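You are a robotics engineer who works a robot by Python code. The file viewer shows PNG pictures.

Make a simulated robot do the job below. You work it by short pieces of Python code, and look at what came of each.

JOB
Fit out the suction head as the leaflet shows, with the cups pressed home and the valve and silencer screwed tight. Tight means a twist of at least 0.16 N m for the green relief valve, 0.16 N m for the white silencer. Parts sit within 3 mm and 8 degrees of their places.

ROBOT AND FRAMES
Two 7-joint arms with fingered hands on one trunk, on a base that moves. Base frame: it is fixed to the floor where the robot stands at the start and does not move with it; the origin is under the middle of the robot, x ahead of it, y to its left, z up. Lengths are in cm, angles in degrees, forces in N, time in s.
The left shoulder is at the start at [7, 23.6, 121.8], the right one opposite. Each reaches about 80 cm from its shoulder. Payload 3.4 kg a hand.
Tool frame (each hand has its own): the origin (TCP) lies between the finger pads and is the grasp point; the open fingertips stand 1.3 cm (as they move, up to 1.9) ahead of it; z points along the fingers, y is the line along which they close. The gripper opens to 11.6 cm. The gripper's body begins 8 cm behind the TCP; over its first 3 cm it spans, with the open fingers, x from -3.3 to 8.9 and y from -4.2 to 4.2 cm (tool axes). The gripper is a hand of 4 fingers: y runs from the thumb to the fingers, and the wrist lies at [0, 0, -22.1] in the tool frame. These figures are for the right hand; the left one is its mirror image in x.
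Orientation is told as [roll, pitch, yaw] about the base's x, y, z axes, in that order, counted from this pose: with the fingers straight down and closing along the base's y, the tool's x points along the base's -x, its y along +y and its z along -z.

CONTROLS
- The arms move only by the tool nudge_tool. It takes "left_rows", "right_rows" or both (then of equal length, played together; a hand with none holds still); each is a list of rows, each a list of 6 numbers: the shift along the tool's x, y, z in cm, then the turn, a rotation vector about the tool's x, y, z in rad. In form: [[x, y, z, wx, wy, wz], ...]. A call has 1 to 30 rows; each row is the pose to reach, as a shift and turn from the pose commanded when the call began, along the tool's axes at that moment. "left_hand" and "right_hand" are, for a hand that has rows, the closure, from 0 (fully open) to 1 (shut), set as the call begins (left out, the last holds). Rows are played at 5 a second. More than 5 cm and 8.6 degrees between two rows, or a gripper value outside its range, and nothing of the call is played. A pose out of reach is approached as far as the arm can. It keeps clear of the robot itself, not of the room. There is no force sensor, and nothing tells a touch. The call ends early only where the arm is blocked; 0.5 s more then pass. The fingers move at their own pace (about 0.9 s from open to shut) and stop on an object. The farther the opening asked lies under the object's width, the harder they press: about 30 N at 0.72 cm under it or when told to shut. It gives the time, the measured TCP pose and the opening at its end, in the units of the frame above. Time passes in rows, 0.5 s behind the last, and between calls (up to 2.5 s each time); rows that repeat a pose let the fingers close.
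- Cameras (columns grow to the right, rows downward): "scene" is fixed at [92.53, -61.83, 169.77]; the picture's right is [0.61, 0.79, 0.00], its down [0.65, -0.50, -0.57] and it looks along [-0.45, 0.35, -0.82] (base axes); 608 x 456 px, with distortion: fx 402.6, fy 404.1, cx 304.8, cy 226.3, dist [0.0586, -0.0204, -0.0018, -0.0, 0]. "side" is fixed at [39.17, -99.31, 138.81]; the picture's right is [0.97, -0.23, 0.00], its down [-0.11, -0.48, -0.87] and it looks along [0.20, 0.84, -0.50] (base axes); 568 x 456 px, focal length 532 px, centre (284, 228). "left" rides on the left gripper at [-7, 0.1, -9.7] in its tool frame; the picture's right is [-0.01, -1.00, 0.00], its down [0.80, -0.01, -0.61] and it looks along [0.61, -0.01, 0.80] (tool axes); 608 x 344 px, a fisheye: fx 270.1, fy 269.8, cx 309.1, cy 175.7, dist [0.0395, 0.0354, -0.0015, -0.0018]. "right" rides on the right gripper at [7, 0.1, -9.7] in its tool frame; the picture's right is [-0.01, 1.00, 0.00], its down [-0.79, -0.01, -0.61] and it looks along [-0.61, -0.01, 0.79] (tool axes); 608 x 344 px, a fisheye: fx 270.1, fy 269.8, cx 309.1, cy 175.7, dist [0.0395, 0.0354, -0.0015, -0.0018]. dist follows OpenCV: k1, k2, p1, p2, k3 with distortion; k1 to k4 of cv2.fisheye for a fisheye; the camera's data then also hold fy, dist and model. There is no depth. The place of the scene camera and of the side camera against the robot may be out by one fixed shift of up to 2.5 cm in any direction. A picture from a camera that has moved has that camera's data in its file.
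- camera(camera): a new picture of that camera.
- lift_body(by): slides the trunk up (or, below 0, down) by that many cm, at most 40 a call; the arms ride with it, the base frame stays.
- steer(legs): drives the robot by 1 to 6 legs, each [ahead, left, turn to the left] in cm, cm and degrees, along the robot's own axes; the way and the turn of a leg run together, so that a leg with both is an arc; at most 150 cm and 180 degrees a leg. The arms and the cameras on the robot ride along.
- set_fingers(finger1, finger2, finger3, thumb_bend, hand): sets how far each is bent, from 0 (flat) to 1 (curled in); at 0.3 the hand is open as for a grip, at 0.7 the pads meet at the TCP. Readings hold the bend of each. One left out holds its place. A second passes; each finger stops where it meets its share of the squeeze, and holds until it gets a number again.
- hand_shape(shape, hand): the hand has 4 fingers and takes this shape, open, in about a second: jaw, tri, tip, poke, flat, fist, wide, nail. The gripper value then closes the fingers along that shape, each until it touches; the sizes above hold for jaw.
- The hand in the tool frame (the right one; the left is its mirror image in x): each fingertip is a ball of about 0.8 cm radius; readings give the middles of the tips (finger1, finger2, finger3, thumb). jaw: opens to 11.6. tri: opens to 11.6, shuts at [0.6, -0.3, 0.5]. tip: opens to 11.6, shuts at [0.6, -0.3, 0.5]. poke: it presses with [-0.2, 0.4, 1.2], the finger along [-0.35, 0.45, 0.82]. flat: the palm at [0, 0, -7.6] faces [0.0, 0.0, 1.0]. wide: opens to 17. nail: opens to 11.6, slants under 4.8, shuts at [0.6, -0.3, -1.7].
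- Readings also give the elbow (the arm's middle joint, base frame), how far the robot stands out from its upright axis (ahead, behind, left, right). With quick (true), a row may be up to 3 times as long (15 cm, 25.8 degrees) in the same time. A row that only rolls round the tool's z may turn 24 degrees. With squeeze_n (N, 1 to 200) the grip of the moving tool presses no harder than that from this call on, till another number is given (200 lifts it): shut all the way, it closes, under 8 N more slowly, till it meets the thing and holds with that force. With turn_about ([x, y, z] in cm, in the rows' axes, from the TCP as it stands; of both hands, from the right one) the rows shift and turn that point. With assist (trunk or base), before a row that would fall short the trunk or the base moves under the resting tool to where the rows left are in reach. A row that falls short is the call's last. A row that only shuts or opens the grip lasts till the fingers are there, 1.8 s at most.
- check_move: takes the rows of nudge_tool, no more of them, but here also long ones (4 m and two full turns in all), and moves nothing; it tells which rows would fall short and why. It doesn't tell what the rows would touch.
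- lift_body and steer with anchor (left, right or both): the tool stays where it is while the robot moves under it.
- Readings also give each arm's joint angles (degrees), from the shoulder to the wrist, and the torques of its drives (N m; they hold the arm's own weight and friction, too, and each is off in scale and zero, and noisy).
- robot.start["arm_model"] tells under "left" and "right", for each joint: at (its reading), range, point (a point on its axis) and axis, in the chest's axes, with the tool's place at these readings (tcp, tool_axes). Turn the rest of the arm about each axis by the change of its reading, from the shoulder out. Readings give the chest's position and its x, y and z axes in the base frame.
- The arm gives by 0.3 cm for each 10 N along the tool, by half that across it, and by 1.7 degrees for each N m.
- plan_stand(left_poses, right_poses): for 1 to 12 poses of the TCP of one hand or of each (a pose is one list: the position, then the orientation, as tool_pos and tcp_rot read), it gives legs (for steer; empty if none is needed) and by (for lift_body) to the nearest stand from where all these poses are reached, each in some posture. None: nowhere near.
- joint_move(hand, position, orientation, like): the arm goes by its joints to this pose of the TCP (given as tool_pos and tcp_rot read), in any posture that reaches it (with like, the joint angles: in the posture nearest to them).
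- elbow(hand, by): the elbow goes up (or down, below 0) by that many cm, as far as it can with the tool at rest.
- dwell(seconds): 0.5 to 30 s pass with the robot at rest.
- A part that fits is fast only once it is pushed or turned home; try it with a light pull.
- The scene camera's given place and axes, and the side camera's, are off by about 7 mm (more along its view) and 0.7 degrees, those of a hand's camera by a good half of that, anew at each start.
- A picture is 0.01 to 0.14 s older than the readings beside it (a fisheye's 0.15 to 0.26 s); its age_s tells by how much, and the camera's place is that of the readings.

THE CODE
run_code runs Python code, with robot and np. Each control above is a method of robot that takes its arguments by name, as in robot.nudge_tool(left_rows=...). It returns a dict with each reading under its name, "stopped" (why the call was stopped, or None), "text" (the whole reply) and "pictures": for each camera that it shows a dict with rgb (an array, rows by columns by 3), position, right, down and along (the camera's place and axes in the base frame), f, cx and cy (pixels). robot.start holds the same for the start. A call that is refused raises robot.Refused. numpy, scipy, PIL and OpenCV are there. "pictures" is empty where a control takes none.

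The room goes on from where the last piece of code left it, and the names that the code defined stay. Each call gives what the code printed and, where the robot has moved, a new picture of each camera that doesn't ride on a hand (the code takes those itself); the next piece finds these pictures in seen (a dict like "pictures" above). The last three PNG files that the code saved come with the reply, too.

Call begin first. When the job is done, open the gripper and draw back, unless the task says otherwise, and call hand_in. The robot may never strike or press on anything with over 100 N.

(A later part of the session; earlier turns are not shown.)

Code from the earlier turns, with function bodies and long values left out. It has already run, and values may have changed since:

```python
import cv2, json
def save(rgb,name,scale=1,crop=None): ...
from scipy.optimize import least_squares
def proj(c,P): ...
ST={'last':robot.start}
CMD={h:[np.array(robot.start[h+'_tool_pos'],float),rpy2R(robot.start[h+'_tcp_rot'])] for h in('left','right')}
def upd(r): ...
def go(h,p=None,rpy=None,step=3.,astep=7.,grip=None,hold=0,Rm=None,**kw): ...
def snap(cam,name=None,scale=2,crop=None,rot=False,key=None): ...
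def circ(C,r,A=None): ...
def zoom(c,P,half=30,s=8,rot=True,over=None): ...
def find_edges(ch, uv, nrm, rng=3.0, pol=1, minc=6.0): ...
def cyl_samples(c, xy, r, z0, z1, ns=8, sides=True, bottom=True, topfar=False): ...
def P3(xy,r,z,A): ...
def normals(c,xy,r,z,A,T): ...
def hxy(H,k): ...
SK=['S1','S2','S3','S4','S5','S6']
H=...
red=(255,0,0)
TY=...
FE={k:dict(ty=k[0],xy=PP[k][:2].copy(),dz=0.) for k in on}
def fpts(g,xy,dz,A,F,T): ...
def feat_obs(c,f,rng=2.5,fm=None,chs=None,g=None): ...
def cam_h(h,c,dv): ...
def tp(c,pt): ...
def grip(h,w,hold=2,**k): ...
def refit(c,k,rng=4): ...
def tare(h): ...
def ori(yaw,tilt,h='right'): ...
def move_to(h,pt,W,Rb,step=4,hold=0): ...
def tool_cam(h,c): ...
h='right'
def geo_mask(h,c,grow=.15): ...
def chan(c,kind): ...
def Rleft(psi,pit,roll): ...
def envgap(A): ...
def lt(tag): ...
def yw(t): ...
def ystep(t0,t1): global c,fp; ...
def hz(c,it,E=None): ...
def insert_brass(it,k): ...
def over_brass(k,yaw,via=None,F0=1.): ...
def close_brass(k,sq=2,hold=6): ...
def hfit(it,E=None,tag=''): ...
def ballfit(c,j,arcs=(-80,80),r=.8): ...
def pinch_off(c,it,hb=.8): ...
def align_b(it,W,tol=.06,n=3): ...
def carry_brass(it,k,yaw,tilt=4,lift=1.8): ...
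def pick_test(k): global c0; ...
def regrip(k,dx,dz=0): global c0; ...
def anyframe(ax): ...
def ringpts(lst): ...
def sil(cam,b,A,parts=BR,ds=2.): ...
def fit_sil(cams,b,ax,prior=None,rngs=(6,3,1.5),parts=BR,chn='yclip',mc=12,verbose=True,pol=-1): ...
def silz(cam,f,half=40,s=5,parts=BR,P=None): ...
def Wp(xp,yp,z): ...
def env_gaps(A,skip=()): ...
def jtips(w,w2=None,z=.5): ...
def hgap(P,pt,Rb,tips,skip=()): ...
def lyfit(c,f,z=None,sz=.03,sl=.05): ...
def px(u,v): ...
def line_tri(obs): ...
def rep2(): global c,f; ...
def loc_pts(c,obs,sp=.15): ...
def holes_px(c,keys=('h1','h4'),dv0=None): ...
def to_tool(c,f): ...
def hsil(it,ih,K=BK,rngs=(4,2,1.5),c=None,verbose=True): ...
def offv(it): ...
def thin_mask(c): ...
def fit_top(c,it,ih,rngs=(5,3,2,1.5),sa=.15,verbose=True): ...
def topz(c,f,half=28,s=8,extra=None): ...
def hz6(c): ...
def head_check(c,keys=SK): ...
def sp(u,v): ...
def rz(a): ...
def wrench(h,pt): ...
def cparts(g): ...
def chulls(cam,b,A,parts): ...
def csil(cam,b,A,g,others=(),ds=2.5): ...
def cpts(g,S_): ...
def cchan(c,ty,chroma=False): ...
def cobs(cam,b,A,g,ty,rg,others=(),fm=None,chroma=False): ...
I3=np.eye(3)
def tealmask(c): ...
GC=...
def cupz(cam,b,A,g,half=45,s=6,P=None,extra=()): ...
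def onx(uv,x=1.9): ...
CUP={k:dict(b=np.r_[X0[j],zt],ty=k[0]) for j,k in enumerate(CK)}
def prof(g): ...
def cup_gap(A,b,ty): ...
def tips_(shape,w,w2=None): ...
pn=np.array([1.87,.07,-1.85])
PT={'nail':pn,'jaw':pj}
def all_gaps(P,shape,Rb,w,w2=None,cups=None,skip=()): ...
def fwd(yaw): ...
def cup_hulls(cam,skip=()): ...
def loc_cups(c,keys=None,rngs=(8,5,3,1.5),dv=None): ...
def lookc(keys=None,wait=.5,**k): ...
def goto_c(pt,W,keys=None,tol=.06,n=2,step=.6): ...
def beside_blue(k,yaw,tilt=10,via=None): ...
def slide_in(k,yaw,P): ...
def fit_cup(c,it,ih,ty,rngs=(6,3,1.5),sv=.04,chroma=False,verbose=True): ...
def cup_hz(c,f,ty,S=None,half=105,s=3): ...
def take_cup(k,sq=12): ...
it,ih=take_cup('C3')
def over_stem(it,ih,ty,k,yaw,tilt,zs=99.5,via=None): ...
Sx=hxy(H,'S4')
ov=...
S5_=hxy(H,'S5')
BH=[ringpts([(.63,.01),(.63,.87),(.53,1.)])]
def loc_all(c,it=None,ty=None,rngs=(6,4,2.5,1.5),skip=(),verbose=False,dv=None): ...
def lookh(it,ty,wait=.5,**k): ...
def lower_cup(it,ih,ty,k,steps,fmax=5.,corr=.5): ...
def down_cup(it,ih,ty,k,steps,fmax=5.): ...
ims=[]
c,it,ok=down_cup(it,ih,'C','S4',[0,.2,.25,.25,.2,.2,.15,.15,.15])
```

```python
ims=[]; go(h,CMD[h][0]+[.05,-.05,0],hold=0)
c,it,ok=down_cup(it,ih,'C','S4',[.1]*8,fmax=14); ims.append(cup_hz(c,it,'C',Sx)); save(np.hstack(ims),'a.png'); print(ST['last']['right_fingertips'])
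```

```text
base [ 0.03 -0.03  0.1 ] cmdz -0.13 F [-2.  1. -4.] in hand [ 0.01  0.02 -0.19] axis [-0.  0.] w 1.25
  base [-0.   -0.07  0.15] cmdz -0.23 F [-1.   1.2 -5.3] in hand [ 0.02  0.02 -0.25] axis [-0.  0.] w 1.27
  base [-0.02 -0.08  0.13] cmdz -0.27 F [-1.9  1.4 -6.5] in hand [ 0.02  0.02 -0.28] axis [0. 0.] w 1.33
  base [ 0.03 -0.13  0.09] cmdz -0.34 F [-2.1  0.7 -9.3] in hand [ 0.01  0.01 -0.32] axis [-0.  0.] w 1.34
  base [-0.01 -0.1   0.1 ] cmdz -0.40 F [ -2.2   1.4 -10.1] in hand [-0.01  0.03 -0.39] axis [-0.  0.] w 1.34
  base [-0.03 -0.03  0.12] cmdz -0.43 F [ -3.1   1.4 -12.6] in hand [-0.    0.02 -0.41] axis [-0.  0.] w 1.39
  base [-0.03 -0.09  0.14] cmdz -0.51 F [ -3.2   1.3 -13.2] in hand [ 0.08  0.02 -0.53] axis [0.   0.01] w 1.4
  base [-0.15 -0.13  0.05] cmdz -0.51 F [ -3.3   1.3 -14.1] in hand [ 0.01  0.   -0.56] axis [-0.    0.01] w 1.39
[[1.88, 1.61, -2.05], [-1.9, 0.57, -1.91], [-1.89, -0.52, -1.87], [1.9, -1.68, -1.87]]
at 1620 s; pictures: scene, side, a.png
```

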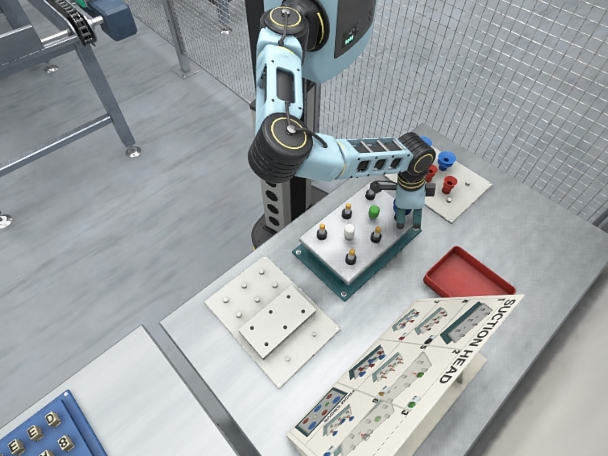

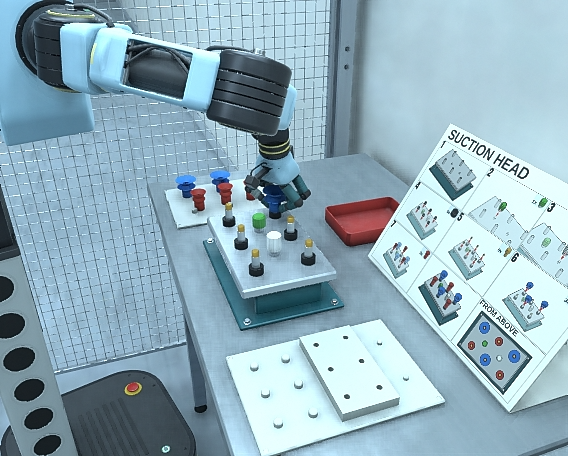

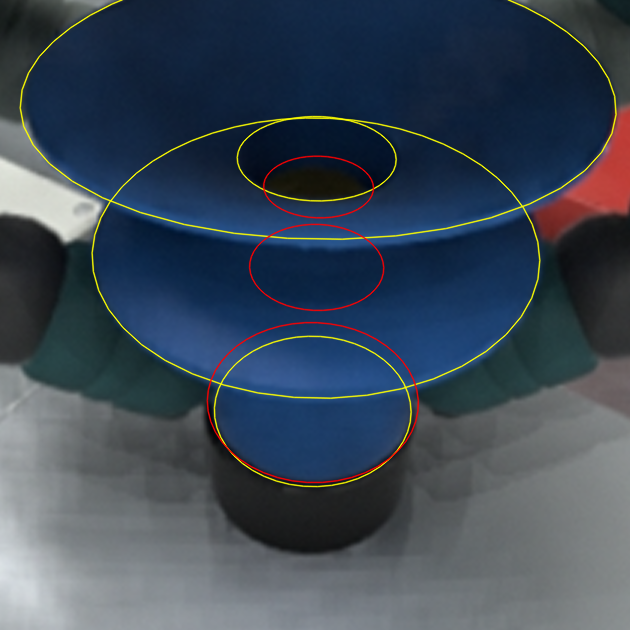

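```python
def pull_test(it,ih,ty,k,steps,fmax=4.):
    Sx=hxy(H,k)
    for dz in steps:
        go(h,CMD[h][0]+[0,0,dz],step=.2,hold=1); c=snap(h); c=cam_h(h,c,np.zeros(6)); f=fit_cup(c,it,ih,ty,rngs=(5,2,1.5),verbose=False,sv=.5); F=wrench(h,it['b'])[0]
        print('  base',(tp(c,f['b'])-np.r_[Sx,90.5]).round(2),'F',F.round(1),'in hand',(f['b']-ih['b']).round(2),'w',ST['last']['right_width']); it=f
        if F[2]>fmax: break
    return c,it
c,it=pull_test(it,ih,'C','S4',[.2,.15,.15,.1,.1,.1,.1,.1]); ims=[cup_hz(c,it,'C',Sx)]; save(np.hstack(ims),'a.png')
```

```text
base [-0.14 -0.13  0.17] F [-3.   0.6 -8.8] in hand [-0.01 -0.01 -0.68] w 1.38
  base [-0.07 -0.08  0.03] F [-2.  -0.4 -5.7] in hand [-0.05  0.   -0.57] w 1.39
  base [-0.07 -0.07  0.04] F [-1.1  1.3 -3.7] in hand [-0.03 -0.   -0.54] w 1.33
  base [-0.03 -0.19  0.2 ] F [-1.3 -0.2 -0.6] in hand [-0.03 -0.   -0.5 ] w 1.33
  base [-0.01 -0.1   0.08] F [-0.7  0.4  0.2] in hand [-0.02  0.03 -0.42] w 1.29
  base [-0.   -0.11  0.11] F [0.3 0.6 2.9] in hand [-0.    0.02 -0.41] w 1.28
  base [ 0.02 -0.09  0.16] F [0.5 1.4 3.5] in hand [ 0.01  0.03 -0.35] w 1.25
  base [-0.   -0.11  0.2 ] F [-0.2  0.7  5.4] in hand [ 0.02  0.01 -0.32] w 1.24
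at 1625 s; pictures: scene, side, a.png
```

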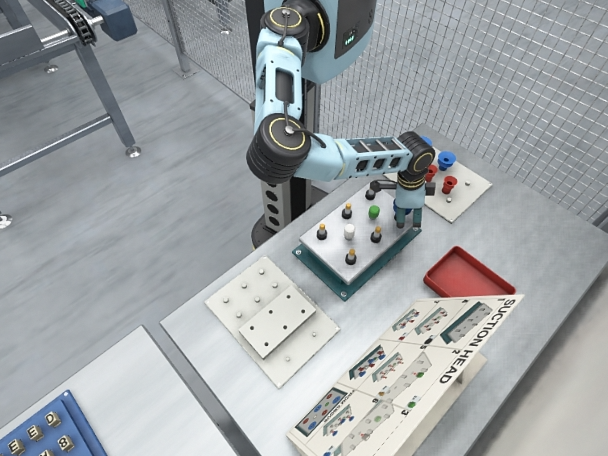

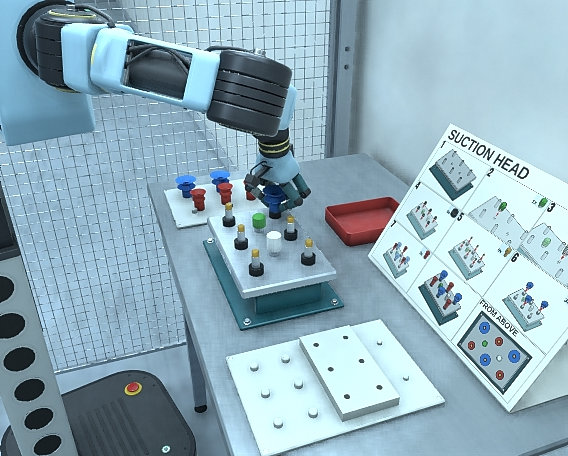

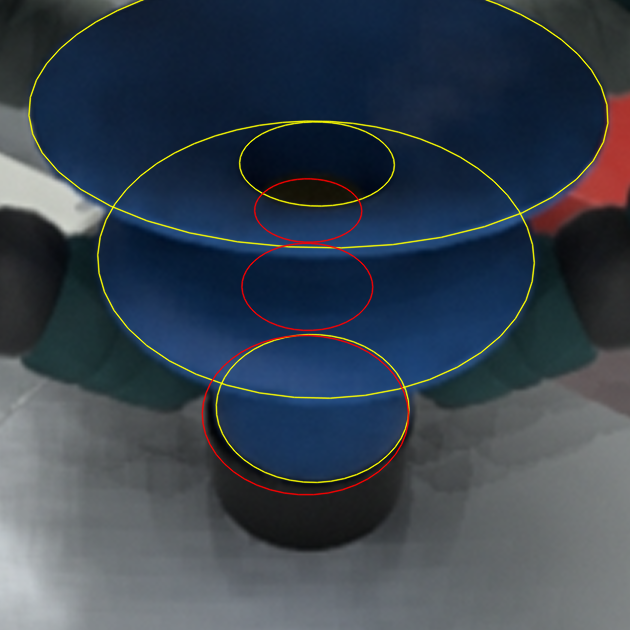

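```python
def ring_gap(c,f,ty):
    tc=tool_cam(h,c); up=c['tool'][1].T@[0,0,1.]; A=anyframe(up); d=A.T@(tc['position']-f['b']); a0=np.arctan2(d[1],d[0]); an=a0+np.radians(np.linspace(-35,35,15)); im=c['rgb'].astype(np.float32); out=[]
    for r,z0,ch,pol in((1.14,0.,im[...,2]-im[...,1] if ty=='C' else im[...,0]-im[...,1],-1),(1.28,-1.4,im.mean(2),1)):
        z=z0
        for rg in(7,3,1.5):
            P=f['b']+np.stack([r*np.cos(an),r*np.sin(an),z+0*an],1)@A.T; u=proj(tc,P); t=(proj(tc,P-.01*up)-u)/.01; s=np.linalg.norm(t,axis=1); n=t/s[:,None]
            q,ok,_=find_edges(ch,u,n,rg,pol,6)
            if ok.sum()<4: z=np.nan; break
            z-=np.median((((q-u)*n).sum(1)/s)[ok])
        out.append(z)
    return out[0]-out[1]-1.33
def zstep(it,ih,ty,k,dz):
    go(h,CMD[h][0]+[0,0,dz],step=.2,hold=1); c=snap(h); c=cam_h(h,c,np.zeros(6)); f=fit_cup(c,it,ih,ty,rngs=(5,2,1.5),verbose=False,sv=.5); F=wrench(h,it['b'])[0]
    print('  dz %.2f gap %.3f'%(dz,ring_gap(c,f,ty)),'base z %.2f'%(tp(c,f['b'])[2]-90.5),'F',F.round(1),'in hand',(f['b']-ih['b']).round(2),'w',ST['last']['right_width']); return c,f,F
print('gap now',ring_gap(c,it,'C'))
for dz in(.1,.1,.1):
    c,it,F=zstep(it,ih,'C','S4',dz)
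    if F[2]>8: break
go(h,grip=1.,hold=2,squeeze_n=30)
for dz in[-.2]*3+[-.13]*8:
    c,it,F=zstep(it,ih,'C','S4',dz)
    if F[2]<-24: break
save(cup_hz(c,it,'C',Sx),'a.png')
```

```text
gap now 0.04201042877568062
  dz 0.10 gap 0.027 base z 0.18 F [0.5 1.  6.5] in hand [ 0.01 -0.   -0.24] w 1.23
  dz 0.10 gap 0.024 base z 0.20 F [1.9 0.5 9.2] in hand [ 0.03  0.02 -0.22] w 1.18
  dz -0.20 gap 0.033 base z 0.07 F [0.2 2.2 4.1] in hand [ 0.08  0.07 -0.15] w 1.03
  dz -0.20 gap 0.022 base z 0.13 F [-1.5  1.4  0.5] in hand [ 0.08  0.07 -0.2 ] w 1.04
  dz -0.20 gap 0.043 base z 0.10 F [-2.   2.3 -4.8] in hand [ 0.05  0.06 -0.27] w 1.11
  dz -0.13 gap 0.044 base z 0.12 F [-1.2  3.1 -6.6] in hand [ 0.05  0.06 -0.31] w 1.1
  dz -0.13 gap 0.035 base z 0.17 F [-1.3  3.1 -9.2] in hand [ 0.03  0.04 -0.36] w 1.16
  dz -0.13 gap 0.028 base z 0.16 F [ -2.6   2.5 -10.6] in hand [ 0.04  0.02 -0.38] w 1.15
  dz -0.13 gap 0.026 base z 0.06 F [ -1.9   3.6 -13.3] in hand [ 0.03  0.02 -0.42] w 1.19
  dz -0.13 gap 0.033 base z 0.07 F [ -1.4   2.5 -15.7] in hand [ 0.04  0.   -0.46] w 1.22
  dz -0.13 gap 0.040 base z 0.12 F [ -1.7   2.2 -18.5] in hand [ 0.03  0.01 -0.49] w 1.23
  dz -0.13 gap -0.010 base z 0.13 F [ -1.6   1.4 -17.3] in hand [ 0.12 -0.02 -0.67] w 1.3
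  dz -0.13 gap 0.015 base z 0.11 F [ -2.    2.8 -20.8] in hand [ 0.08 -0.01 -0.68] w 1.32
at 1632 s; pictures: scene, side, a.png
```

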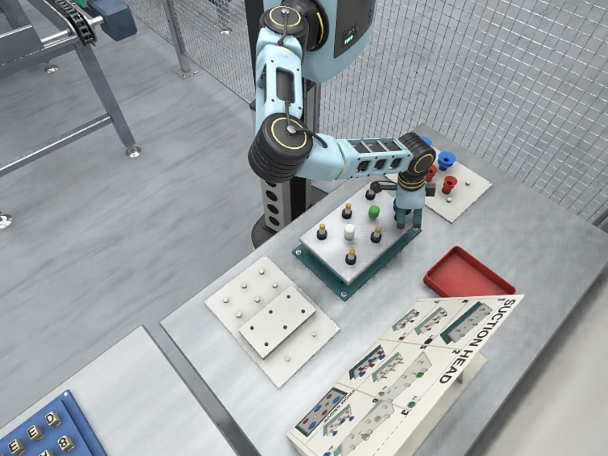

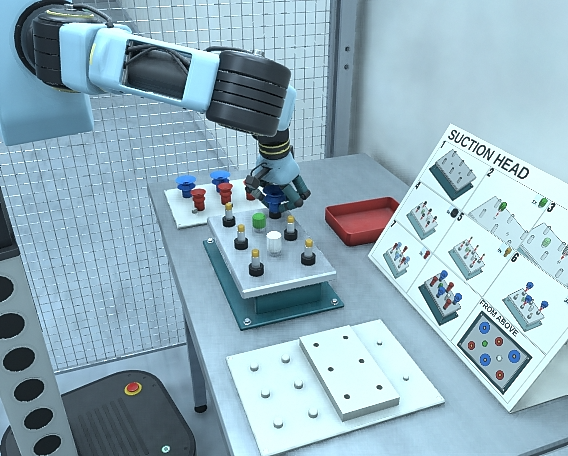

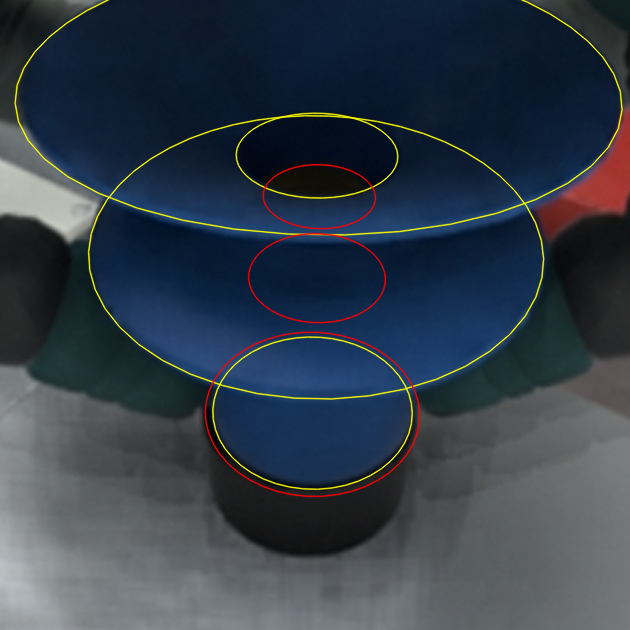

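```python
def release_nail(it,ih,k,yaw,ty='C'):
    for i in range(6):
        F=wrench(h,it['b'])[0]
        if F[2]>-2.5: break
        go(h,CMD[h][0]+[0,0,min(.4,-F[2]*.035)],hold=0)
    grip(h,3.4,hold=4,squeeze_n=20); CUP[k]=dict(b=np.r_[hxy(H,k),90.53],ty=ty)
    z=(CMD[h][0]+CMD[h][1]@pn)[2]; print('pinch z',round(z,2)); go(h,CMD[h][0]+[0,0,np.clip(91.6-z,-.2,.5)],hold=0); tare(h)
    go(h,CMD[h][0]+fwd(yaw)*4.,step=.7,hold=0); print('F',wrench(h,pn)[0].round(1))
    go(h,CMD[h][0]+[0,0,7],step=1.5,hold=0)
release_nail(it,ih,'S4',43)
move_to(h,pn,[61,-4,101],ori(100,10),step=2.5,hold=1); c=lookh(None,None,verbose=True)
save(cupz(c,CUP['S4']['b'],I3,GC['C'],80,4),'a.png'); save(c['rgb'][::-1,::-1],'b.png',2)
```

```text
pinch z 91.18
F [0.6 0.5 0. ]
  dv [ 0.    0.07 -0.06] [-0.02  0.29 -0.08] [('D2', 8, 0.7), ('D3', 13, 0.8), ('S4', 42, 0.1), ('bS1', 36, 0.7), ('sS1', 13, 0.1), ('rS1', 17, 0.1)]
at 1642 s; pictures: scene, side, a.png, b.png
```

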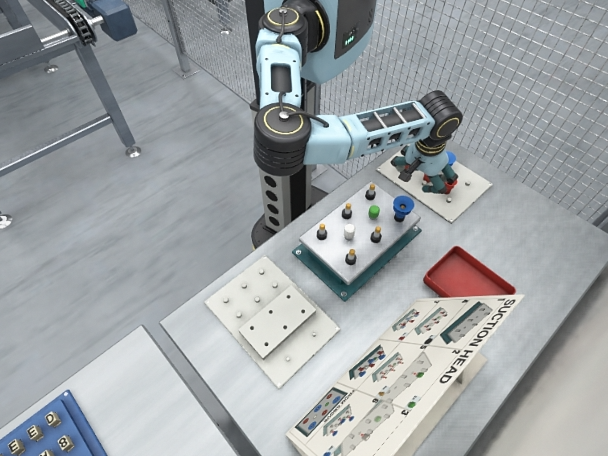

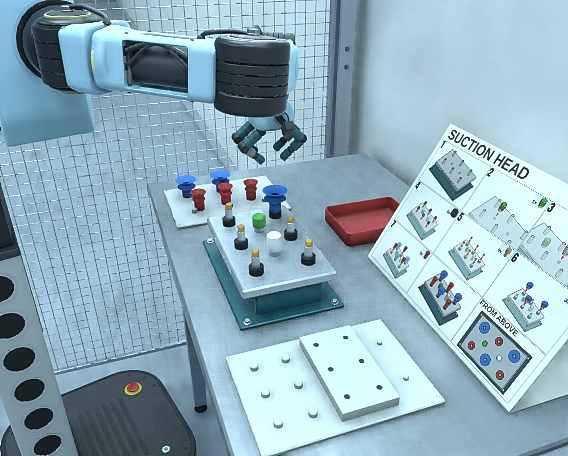

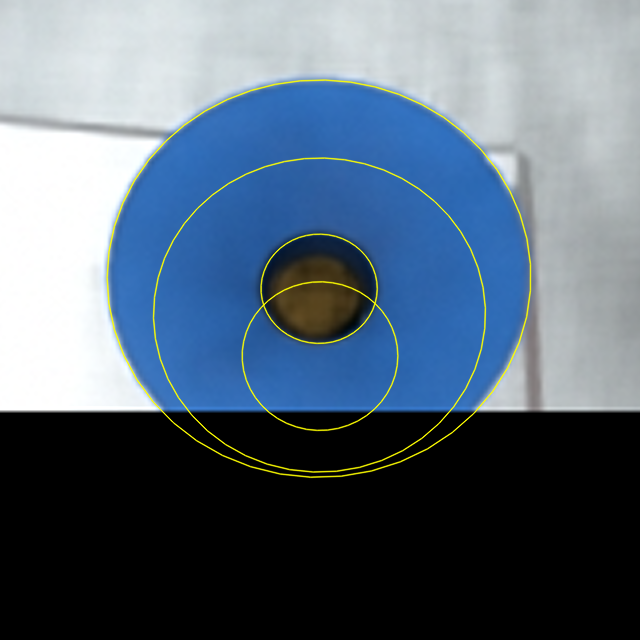

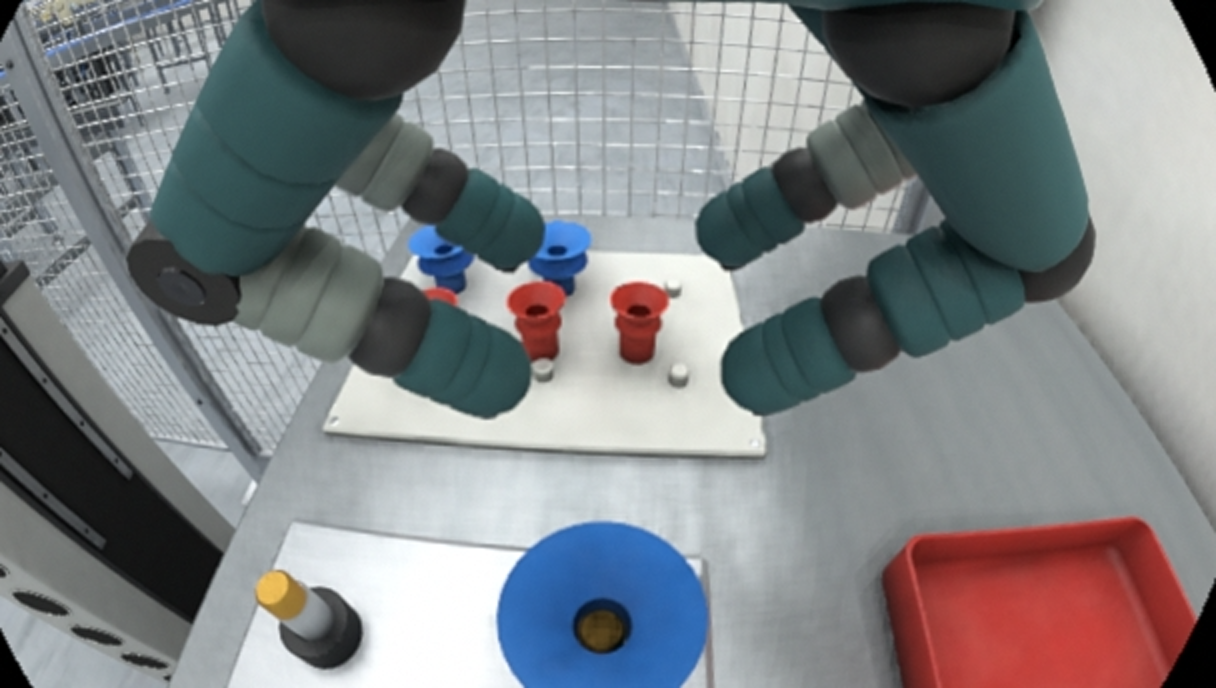

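```python
move_to(h,pn,[62,-14,101],ori(186,10),step=3,hold=1); grip(h,10,hold=4); c=lookh(None,None,verbose=True,skip=['r'+k for k in SK])
for k in SK:
    if k!='S4': refit(c,'r'+k)
FE.pop('rS4'); save(head_check(c),'a.png')
c,P=beside_blue('C1',150); c=slide_in('C1',150,P); print(ST['last']['right_joint angles'],ST['last']['right_elbow'])
save(c['rgb'][::-1,::-1],'b.png',2)
```

```text
dv [-0.06  0.18  0.04] [-0.15  0.18 -0.14] [('S4', 28, 0.4), ('bS1', 26, 1.1), ('sS1', 7, 0.1), ('bS2', 29, 0.7), ('sS2', 9, 0.2), ('bS3', 6, 0.4), ('bS5', 39, 0.5), ('sS5', 9, 0.2), ('bS6', 33, 0.9), ('sS6', 9, 0.6), ('V', 25, 0.1)]
  refit rS1 [51.348, -6.864] moved [0.007, -0.0] med 0.12
  refit rS2 [52.288, -15.801] moved [-0.018, 0.003] med 0.11
  refit rS3 [53.403, -24.778] moved [-0.048, 0.011] med 0.02
  refit rS5 [61.953, -14.764] moved [0.008, -0.008] med 0.02
  refit rS6 [62.903, -23.615] moved [-0.004, 0.01] med 0.01
  err [0.23, -0.22, 0.13] med 0.13 [('C1', 140)]
  err [0.01, -0.06, -0.03] med 0.13 [('C1', 148)]
  err [0.03, 0.01, -0.08] med 0.24 [('C1', 241)]
  at [-1.7   0.94  0.1 ] F [ 0.1 -0.1  0. ] med 0.13
  at [0.09 0.09 0.07] F [ 0.1  0.1 -0.8] med 0.37
  err [-0.12, -0.05, -0.02] med 0.37 [('C1', 114), ('C2', 90), ('D1', 147)]
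  err [-0.01, 0.01, -0.08] med 0.26 [('C1', 107), ('C2', 82), ('D1', 142)]
[68.6, 4.0, -105.5, 87.8, -104.9, 65.9, 47.3] [52.89, -8.29, 114.54]
at 1664 s; pictures: scene, side, a.png, b.png
```

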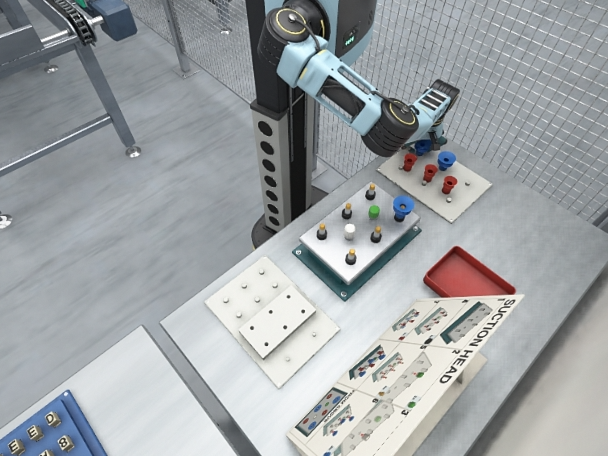

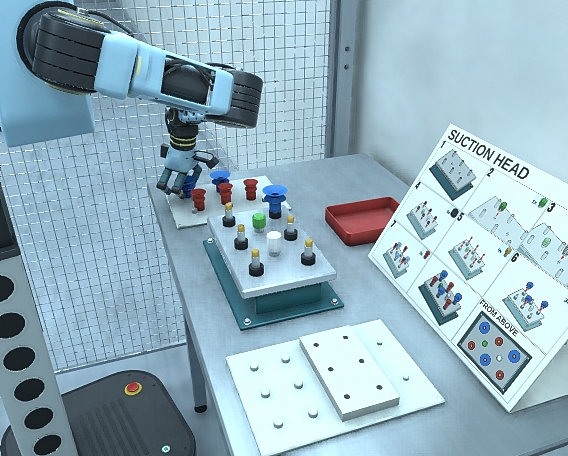

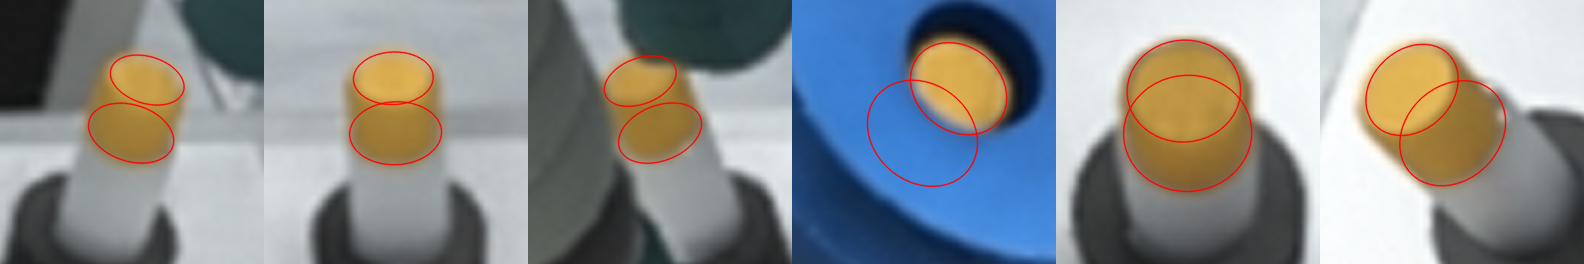

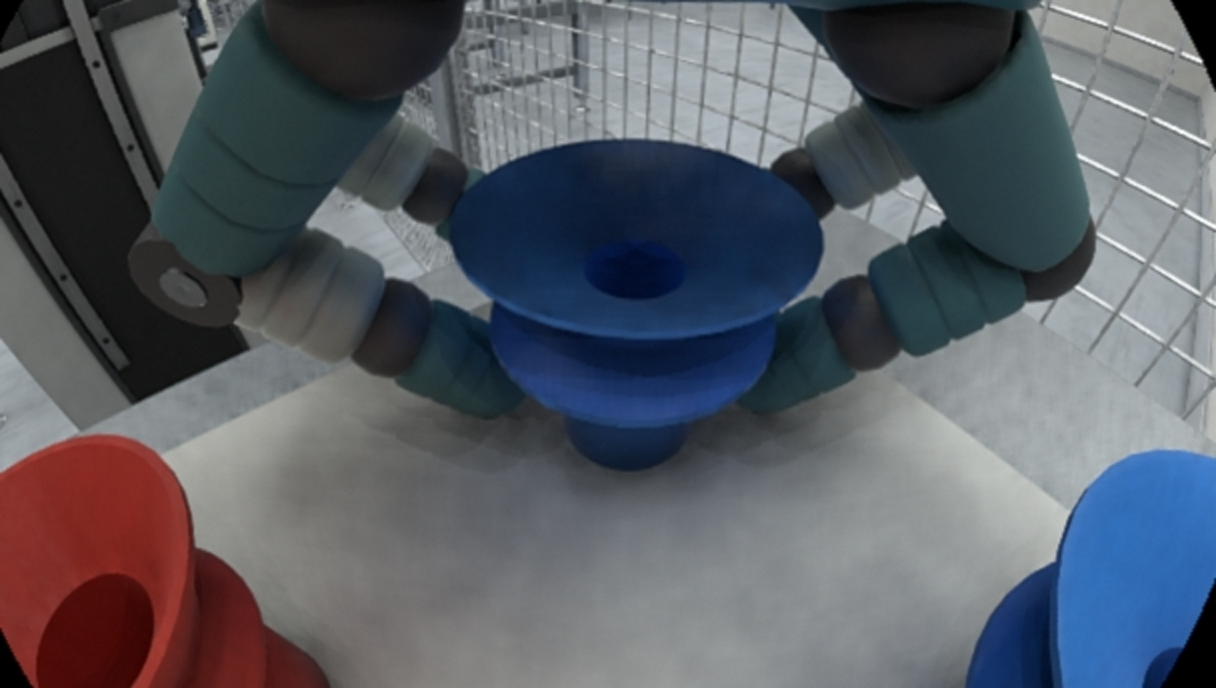

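```python
ims=[]
try:
    it,ih=take_cup('C1'); assert 1.<ST['last']['right_width']<1.6
    c,it=over_stem(it,ih,'C','S2',186,10)
finally: save(np.hstack(ims),'a.png'); save(ST['cam']['rgb'][::-1,::-1],'b.png',2)
```

```text
cup base moved in hand [ 0.13  0.06 -0.2 ] tilt 0.5 n [7, 0, 99, 9] med 0.13 w 1.29
[[1.89, 1.75, -1.77], [-1.83, 0.52, -1.92], [-1.96, -0.55, -1.92], [1.9, -1.67, -1.74]]
   cup base moved in hand [ 0.13  0.06 -0.11] tilt 0.9 n [10, 6, 94, 10] med 0.14 w 1.29
gaps [(0.23, 'rS2'), (1.08, 'S1'), (1.43, 'S3')] open [(0.57, 'rS2'), (0.8, 'S1'), (1.16, 'S3')]
  dv [-0.02  0.15  0.1 ] [-0.03 -0.05  0.  ] [('bS1', 40, 0.5), ('sS1', 10, 0.1), ('bS2', 28, 0.4), ('sS2', 18, 0.4), ('bS3', 38, 0.3), ('sS3', 5, 0.4), ('rS3', 17, 0.1), ('rS2', 13, 0.1), ('rS1', 17, 0.5)]
   cup base moved in hand [ 0.31  0.07 -0.1 ] tilt 0.4 n [31, 16, 83, 22] med 0.14 w 1.11
  err [-0.05, -0.39, -0.73] axis [0.008, 0.019] med 0.17 ['bS1', 'sS1', 'bS2', 'sS2', 'bS3', 'sS3', 'rS3', 'rS2', 'rS1']
   cup base moved in hand [ 0.3   0.07 -0.1 ] tilt 0.4 n [34, 16, 84, 24] med 0.14 w 1.11
  err [-0.04, -0.01, 0.07] axis [0.009, 0.025] med 0.24 ['bS1', 'sS1', 'bS2', 'sS2', 'bS3', 'sS3', 'V', 'rS3', 'rS2', 'rS1']
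at 1675 s; pictures: scene, side, a.png, b.png
```

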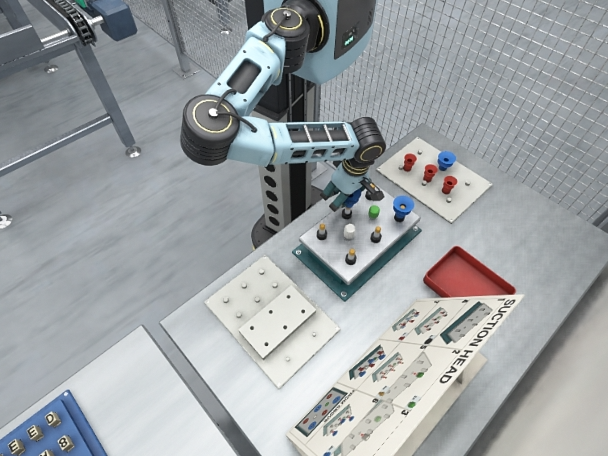

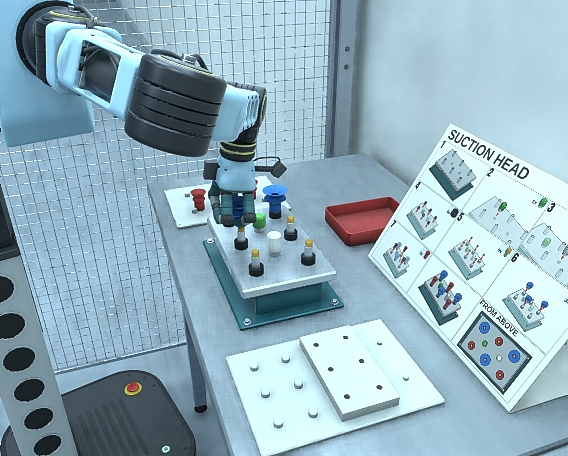

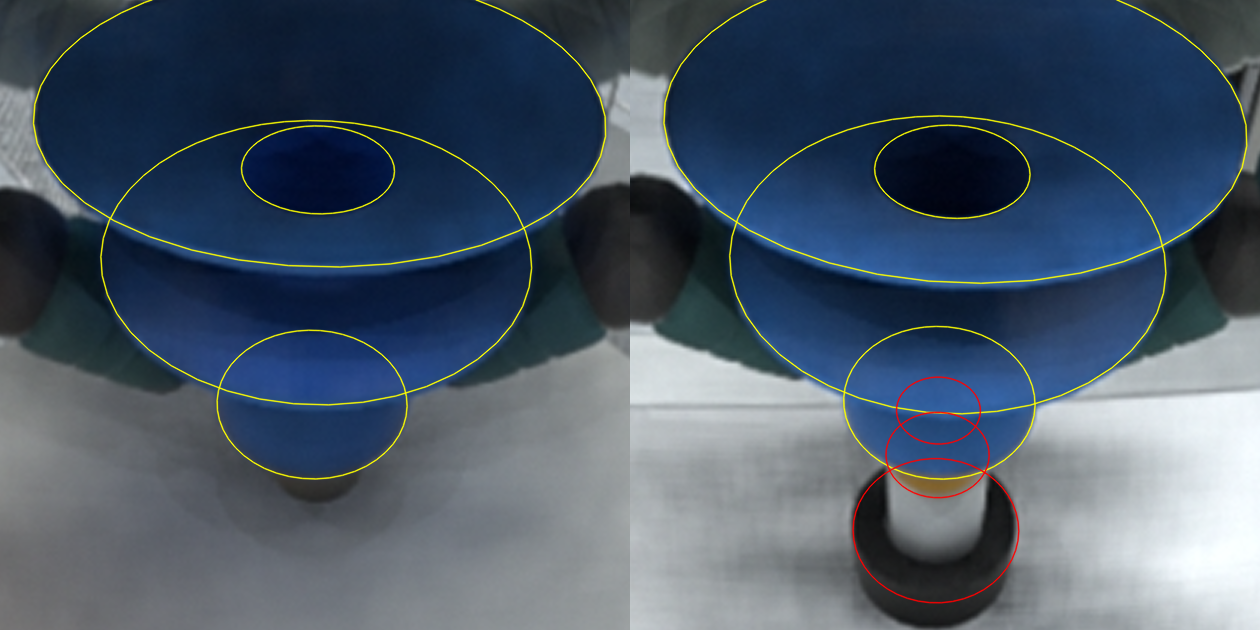

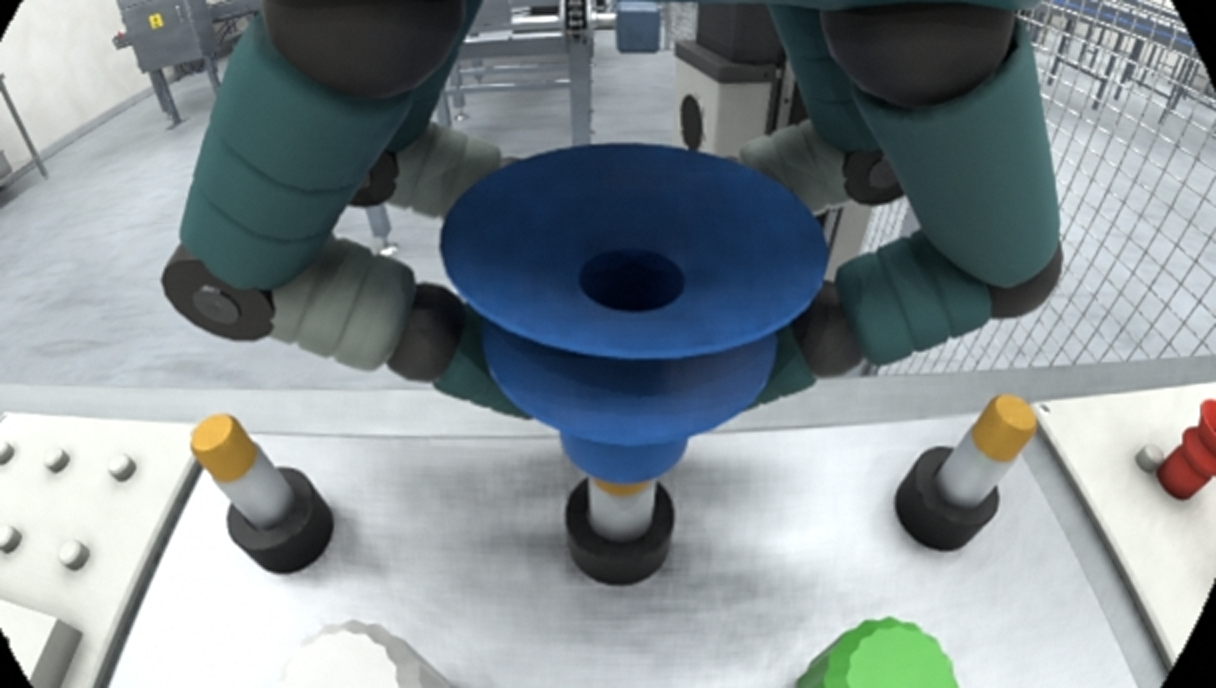

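```python
ims=[]; tare(h); Sx=hxy(H,'S2')
go(h,CMD[h][0]+[-.02,0,-.75],step=.25,hold=0); print(wrench(h,it['b'])[0].round(1))
c,it,ok=down_cup(it,ih,'C','S2',[.35,.35,.35,.35,.35,.35,.3,.2,.15,.15,.15,.15,.15],fmax=12); ims.append(cup_hz(c,it,'C',Sx)); print('gap',ring_gap(c,it,'C')); save(np.hstack(ims),'a.png')
```

```text
[ 0.3  0.1 -2.1]
  base [0.07 0.07 2.25] cmdz 2.23 F [ 0.   0.3 -1.8] in hand [ 0.31  0.06 -0.1 ] axis [0.01 0.02] w 1.11
  base [0.05 0.04 1.94] cmdz 1.88 F [ 0.3  0.1 -1.9] in hand [ 0.31  0.06 -0.1 ] axis [0.01 0.02] w 1.11
  base [0.04 0.07 1.62] cmdz 1.53 F [ 0.5  0.2 -2. ] in hand [ 0.3   0.06 -0.09] axis [0.01 0.02] w 1.11
  base [ 0.19 -0.09  1.3 ] cmdz 1.18 F [ 0.3  0.1 -2. ] in hand [ 0.32  0.07 -0.1 ] axis [0.01 0.02] w 1.11
  base [ 0.07 -0.06  0.95] cmdz 0.83 F [ 0.1  0.2 -1.8] in hand [ 0.33  0.07 -0.11] axis [0.01 0.02] w 1.11
  base [ 0.15 -0.01  0.46] cmdz 0.48 F [ 0.4  0.1 -1.8] in hand [ 0.32  0.07 -0.1 ] axis [0.01 0.02] w 1.11
  base [-0.02 -0.07  0.15] cmdz 0.18 F [ 0.4  0.1 -2.1] in hand [ 0.32  0.07 -0.1 ] axis [0.01 0.02] w 1.11
  base [ 0.14 -0.1   0.09] cmdz -0.02 F [ 0.2 -0.3  0. ] in hand [ 0.32  0.07 -0.1 ] axis [0.01 0.02] w 1.11
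  base [ 0.09 -0.09  0.18] cmdz -0.17 F [ 1.  -0.1 -1.9] in hand [ 0.31  0.07 -0.2 ] axis [0. 0.] w 1.15
  base [ 0.04 -0.06  0.16] cmdz -0.22 F [ 3.7  0.6 -4.7] in hand [ 0.32  0.08 -0.33] axis [0.   0.01] w 1.11
  base [ 0.04 -0.07  0.13] cmdz -0.24 F [ 4.1  0.3 -8. ] in hand [ 0.32  0.09 -0.33] axis [-0.    0.01] w 1.11
  base [ 0.02 -0.05  0.12] cmdz -0.40 F [  5.2  -0.3 -11.3] in hand [ 0.31  0.08 -0.41] axis [-0.    0.01] w 1.12
  base [ 0.11 -0.09  0.12] cmdz -0.46 F [  5.5   0.4 -13.8] in hand [ 0.31  0.1  -0.5 ] axis [0.   0.01] w 1.13
gap -0.03767848537556917
at 1686 s; pictures: scene, side, a.png
```

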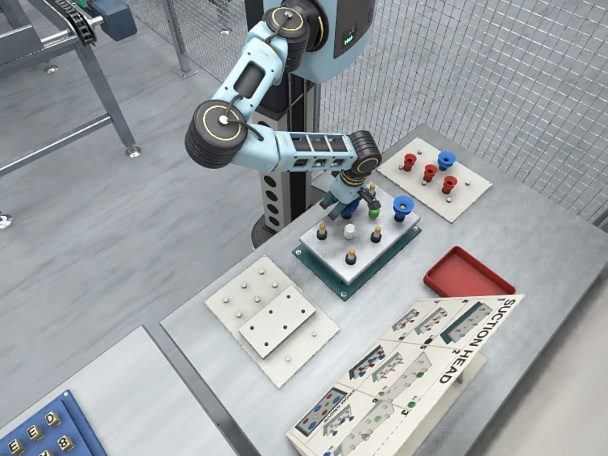

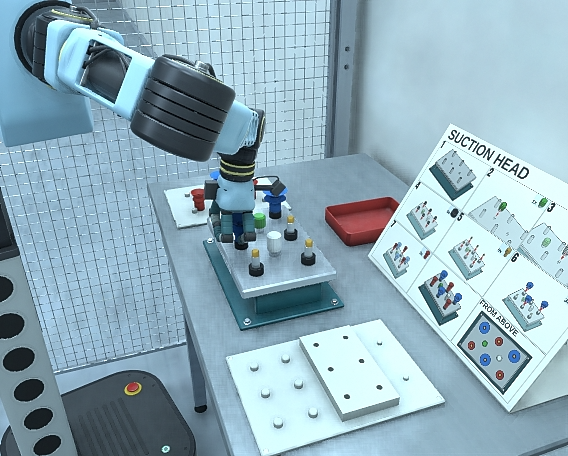

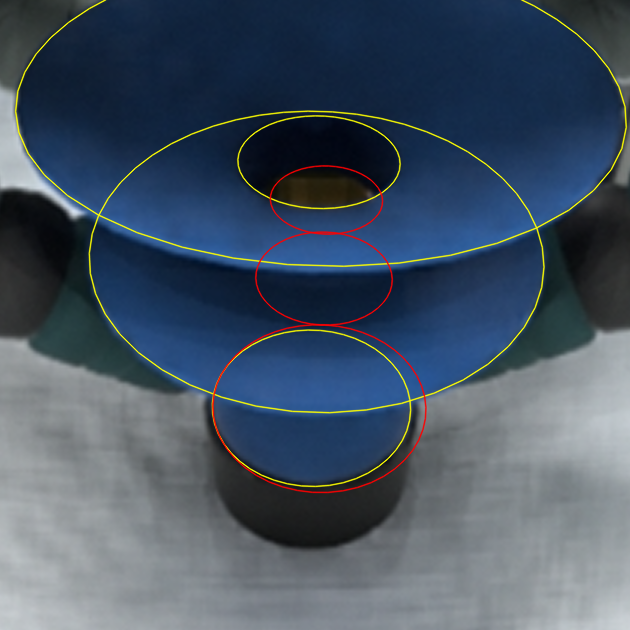

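```python
def unload(it):
    for i in range(6):
        F=wrench(h,it['b'])[0]
        if F[2]>-3: break
        go(h,CMD[h][0]+[0,0,min(.4,-F[2]*.035)],hold=0)
def firm_press(it,ih,ty,k,w_open,zp=1.2):
    pt=PT[ST['last']['right_shape']]; unload(it); grip(h,w_open,hold=4,squeeze_n=20); c=cam_h(h,snap(h),np.zeros(6)); it=fit_cup(c,it,it,ty,sv=.5,rngs=(8,4,2,1.5))
    e=CMD[h][1]@(it['b']+zp*it['ax']-pt); print('recentre',e.round(2)); assert np.linalg.norm(e)<.9
    go(h,CMD[h][0]+e,step=.3,hold=1); tare(h); it=dict(b=it['b']-CMD[h][1].T@e,ax=it['ax']); ih=dict(it)
    go(h,grip=1.,hold=4,squeeze_n=30); gaps=[]
    for dz in[-.2]*2+[-.15]*7:
        c,it,F=zstep(it,ih,ty,k,dz)
        if F[2]<-20: break
    g0=ring_gap(c,it,ty); go(h,CMD[h][0]+[0,0,-F[2]*.03],hold=0)
    for dz in[.15]*6:
        c,it,F=zstep(it,ih,ty,k,dz)
        if F[2]>6: break
    g1=ring_gap(c,it,ty); print('GAP pushed %.2f pulled %.2f at %.1f N'%(g0,g1,F[2]))
    go(h,CMD[h][0]-[0,0,.35],hold=0); return c,it,ih,(g1-g0<.08 and F[2]>5)
c,it,ih,fast=firm_press(it,ih,'C','S2',3.2); print(fast); save(cup_hz(c,it,'C',Sx),'a.png')
```

```text
cup base moved in hand [ 0.08 -0.03 -0.12] tilt 1.3 n [5, 12, 100, 23] med 0.26 w 3.26
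recentre [ 0.47 -0.02  0.51]
  dz -0.20 gap nan base z -0.00 F [-3.4 -0.1 -2.2] in hand [ 0.04  0.03 -0.01] w 1.14
  dz -0.20 gap -0.075 base z 0.05 F [-2.4  0.7 -7.4] in hand [-0.17  0.08 -0.06] w 1.14
  dz -0.15 gap -0.107 base z 0.24 F [ -2.3   1.  -10.1] in hand [-0.09  0.03 -0.31] w 1.15
  dz -0.15 gap -0.097 base z 0.21 F [ -3.7   0.1 -11.5] in hand [-0.15  0.03 -0.36] w 1.16
  dz -0.15 gap nan base z 0.19 F [ -5.1   0.5 -14.9] in hand [-0.13  0.01 -0.42] w 1.16
  dz -0.15 gap nan base z 0.14 F [ -6.    0.9 -16.6] in hand [-0.2   0.01 -0.47] w 1.17
  dz -0.15 gap nan base z 0.23 F [ -5.7   1.1 -17.8] in hand [-0.28  0.   -0.57] w 1.17
  dz -0.15 gap nan base z 0.23 F [ -6.4   2.3 -20.4] in hand [-0.28 -0.01 -0.68] w 1.22
  dz 0.15 gap nan base z 0.24 F [-8.4 -0.1  0.4] in hand [-0.25 -0.   -0.61] w 1.17
  dz 0.15 gap -0.087 base z 0.28 F [-9.1 -0.8  2.9] in hand [-0.31 -0.   -0.53] w 1.16
  dz 0.15 gap -0.087 base z 0.29 F [-8.6 -0.7  6.8] in hand [-0.33 -0.02 -0.47] w 1.12
GAP pushed nan pulled -0.09 at 6.8 N
False
at 1699 s; pictures: scene, side, a.png
```

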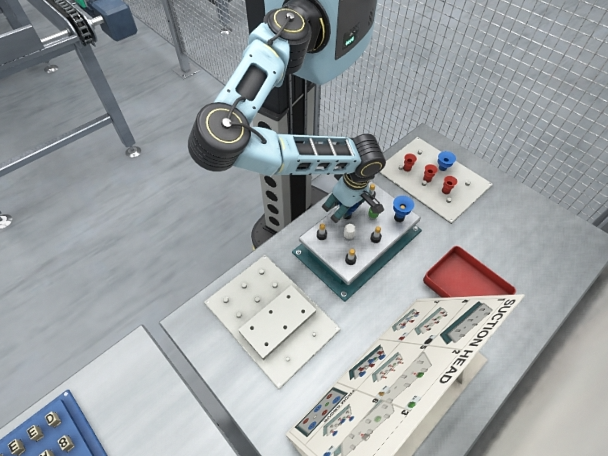

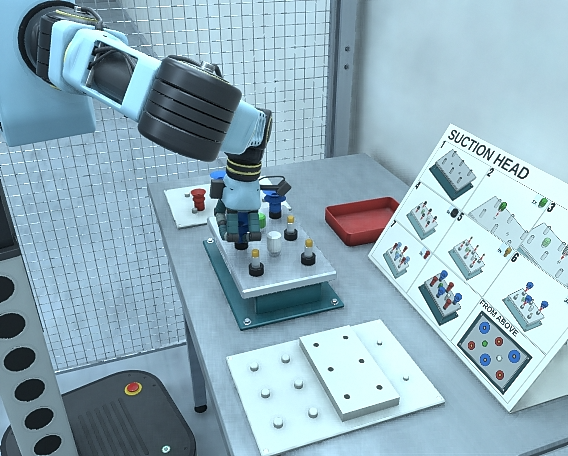

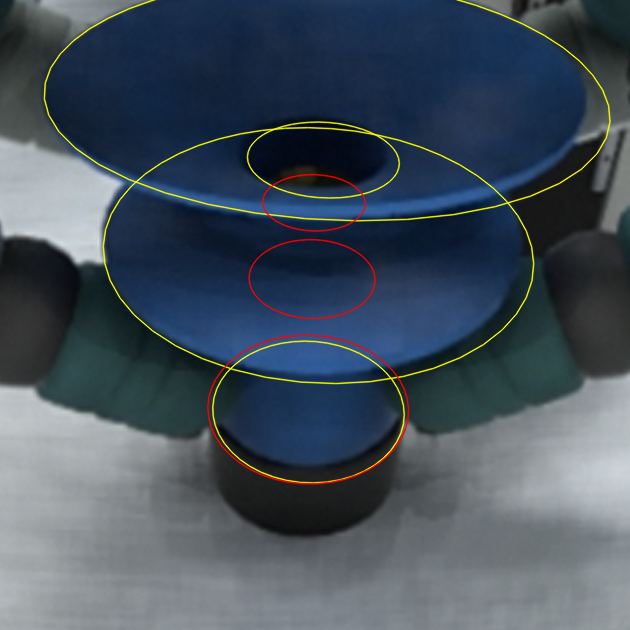

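```python
print(wrench(h,pn)[0].round(1)); grip(h,3.4,hold=4,squeeze_n=20); CUP['S2']=dict(b=np.r_[hxy(H,'S2'),90.53],ty='C')
c=lookh(None,None,verbose=True); P=tp(c,pn); print(P-np.r_[Sx,91.65]); save(cupz(c,CUP['S2']['b'],I3,GC['C'],105,3),'a.png')
Pc=CMD[h][0]+CMD[h][1]@pn; print(Pc-np.r_[Sx,91.65])
go(h,CMD[h][0]+[0,0,np.clip(91.6-Pc[2],-.4,.4)],hold=0); tare(h)
go(h,CMD[h][0]+fwd(186)*4.6,step=.7,hold=0); print('F',wrench(h,pn)[0].round(1)); go(h,CMD[h][0]+[0,0,7],step=1.5,hold=0)
move_to(h,pn,[58,-15,101],ori(186,20),step=2.5,hold=1); c=lookh(None,None,verbose=True); save(c['rgb'][::-1,::-1],'b.png',2)
```

```text
[-9.5 -0.3 -4.1]
  dv [-0.    0.16 -0.08] [ 0.04 -0.23 -0.05] [('S2', 36, 0.3), ('bS1', 14, 0.1), ('bS3', 23, 0.3), ('V', 12, 0.4), ('rS3', 10, 0.4), ('rS1', 11, 0.2)]
[ 0.17  0.02 -0.43]
[ 0.26 -0.36 -0.41]
F [-0.  -0.2 -5.4]
t: 1704.8
left_tool_pos: [69.17, 5.81, 151.51]
left_tcp_rot: [-42.9, -55.8, 24.7]
left_width: 11.44
left_shape: jaw
left_bend: [0.3, 0.3, 0.3, 0.31]
left_fingertips: [[-1.83, 6.52, 0.56], [1.93, 6.6, 0.53], [1.87, -6.52, 0.48], [-1.86, -6.65, 0.32]]
left_joint angles: [136.9, 4.3, -85.7, 60.7, -76.5, 56.2, -38.4]
left_joint torques: [10.29, 2.88, 3.28, -2.57, -0.23, -0.73, 0.01]
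left_elbow: [31.53, 32.27, 145.46]
right_tool_pos: [46.0, -16.51, 91.47]
right_tcp_rot: [0.7, -9.9, -174.3]
right_width: 3.41
right_shape: nail
right_bend: [0.62, 0.62, 0.62, 0.48]
right_fingertips: [[1.87, 2.55, -1.72], [-1.85, 2.46, -1.64], [-1.86, -2.43, -1.73], [1.97, -2.55, -1.71]]
right_joint angles: [71.7, 91.4, -103.0, 144.4, -106.7, 76.0, -21.4]
right_joint torques: [4.08, 1.52, 4.4, 1.45, 0.24, 0.16, 0.07]
right_elbow: [40.84, -42.71, 124.22]
right hand out of reach, approached as far as the arm can: row 2 (row 2: joint 4 at its end (1 is at the shoulder); short by 1.5 cm and 0.0 degrees)
right joints allow a turn about the tool's z of: [190.0, -150.0]
trunk travel left (down, up): [-76.0, 18.0]
robot x, y, heading: [15.07, 1.72, 20.0]
stands out: [58.2, 26.3, 29.5, 57.6]
chest position: [15.38, 1.86, 125.26]
chest axes: [[0.9404, 0.3401, -0.0018], [-0.3401, 0.9404, 0.0013], [0.0021, -0.0007, 1.0]]
Traceback (most recent call last):
  File "code172", line 5, in <module>
    go(h,CMD[h][0]+fwd(186)*4.6,step=.7,hold=0); print('F',wrench(h,pn)[0].round(1)); go(h,CMD[h][0]+[0,0,7],step=1.5,hold=0)
                                                                                      ~~^^^^^^^^^^^^^^^^^^^^^^^^^^^^^^^^^^^^^
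  File "code3", line 33, in go
    return play(h,poses,grip,**kw)
  File "code6", line 9, in play
    print(r['text']); sync(h); raise RuntimeError('move fell short or was stopped')
                               ^^^^^^^^^^^^^^^^^^^^^^^^^^^^^^^^^^^^^^^^^^^^^^^^^^^^
RuntimeError: move fell short or was stopped
at 1705 s; pictures: scene, side, a.png
```

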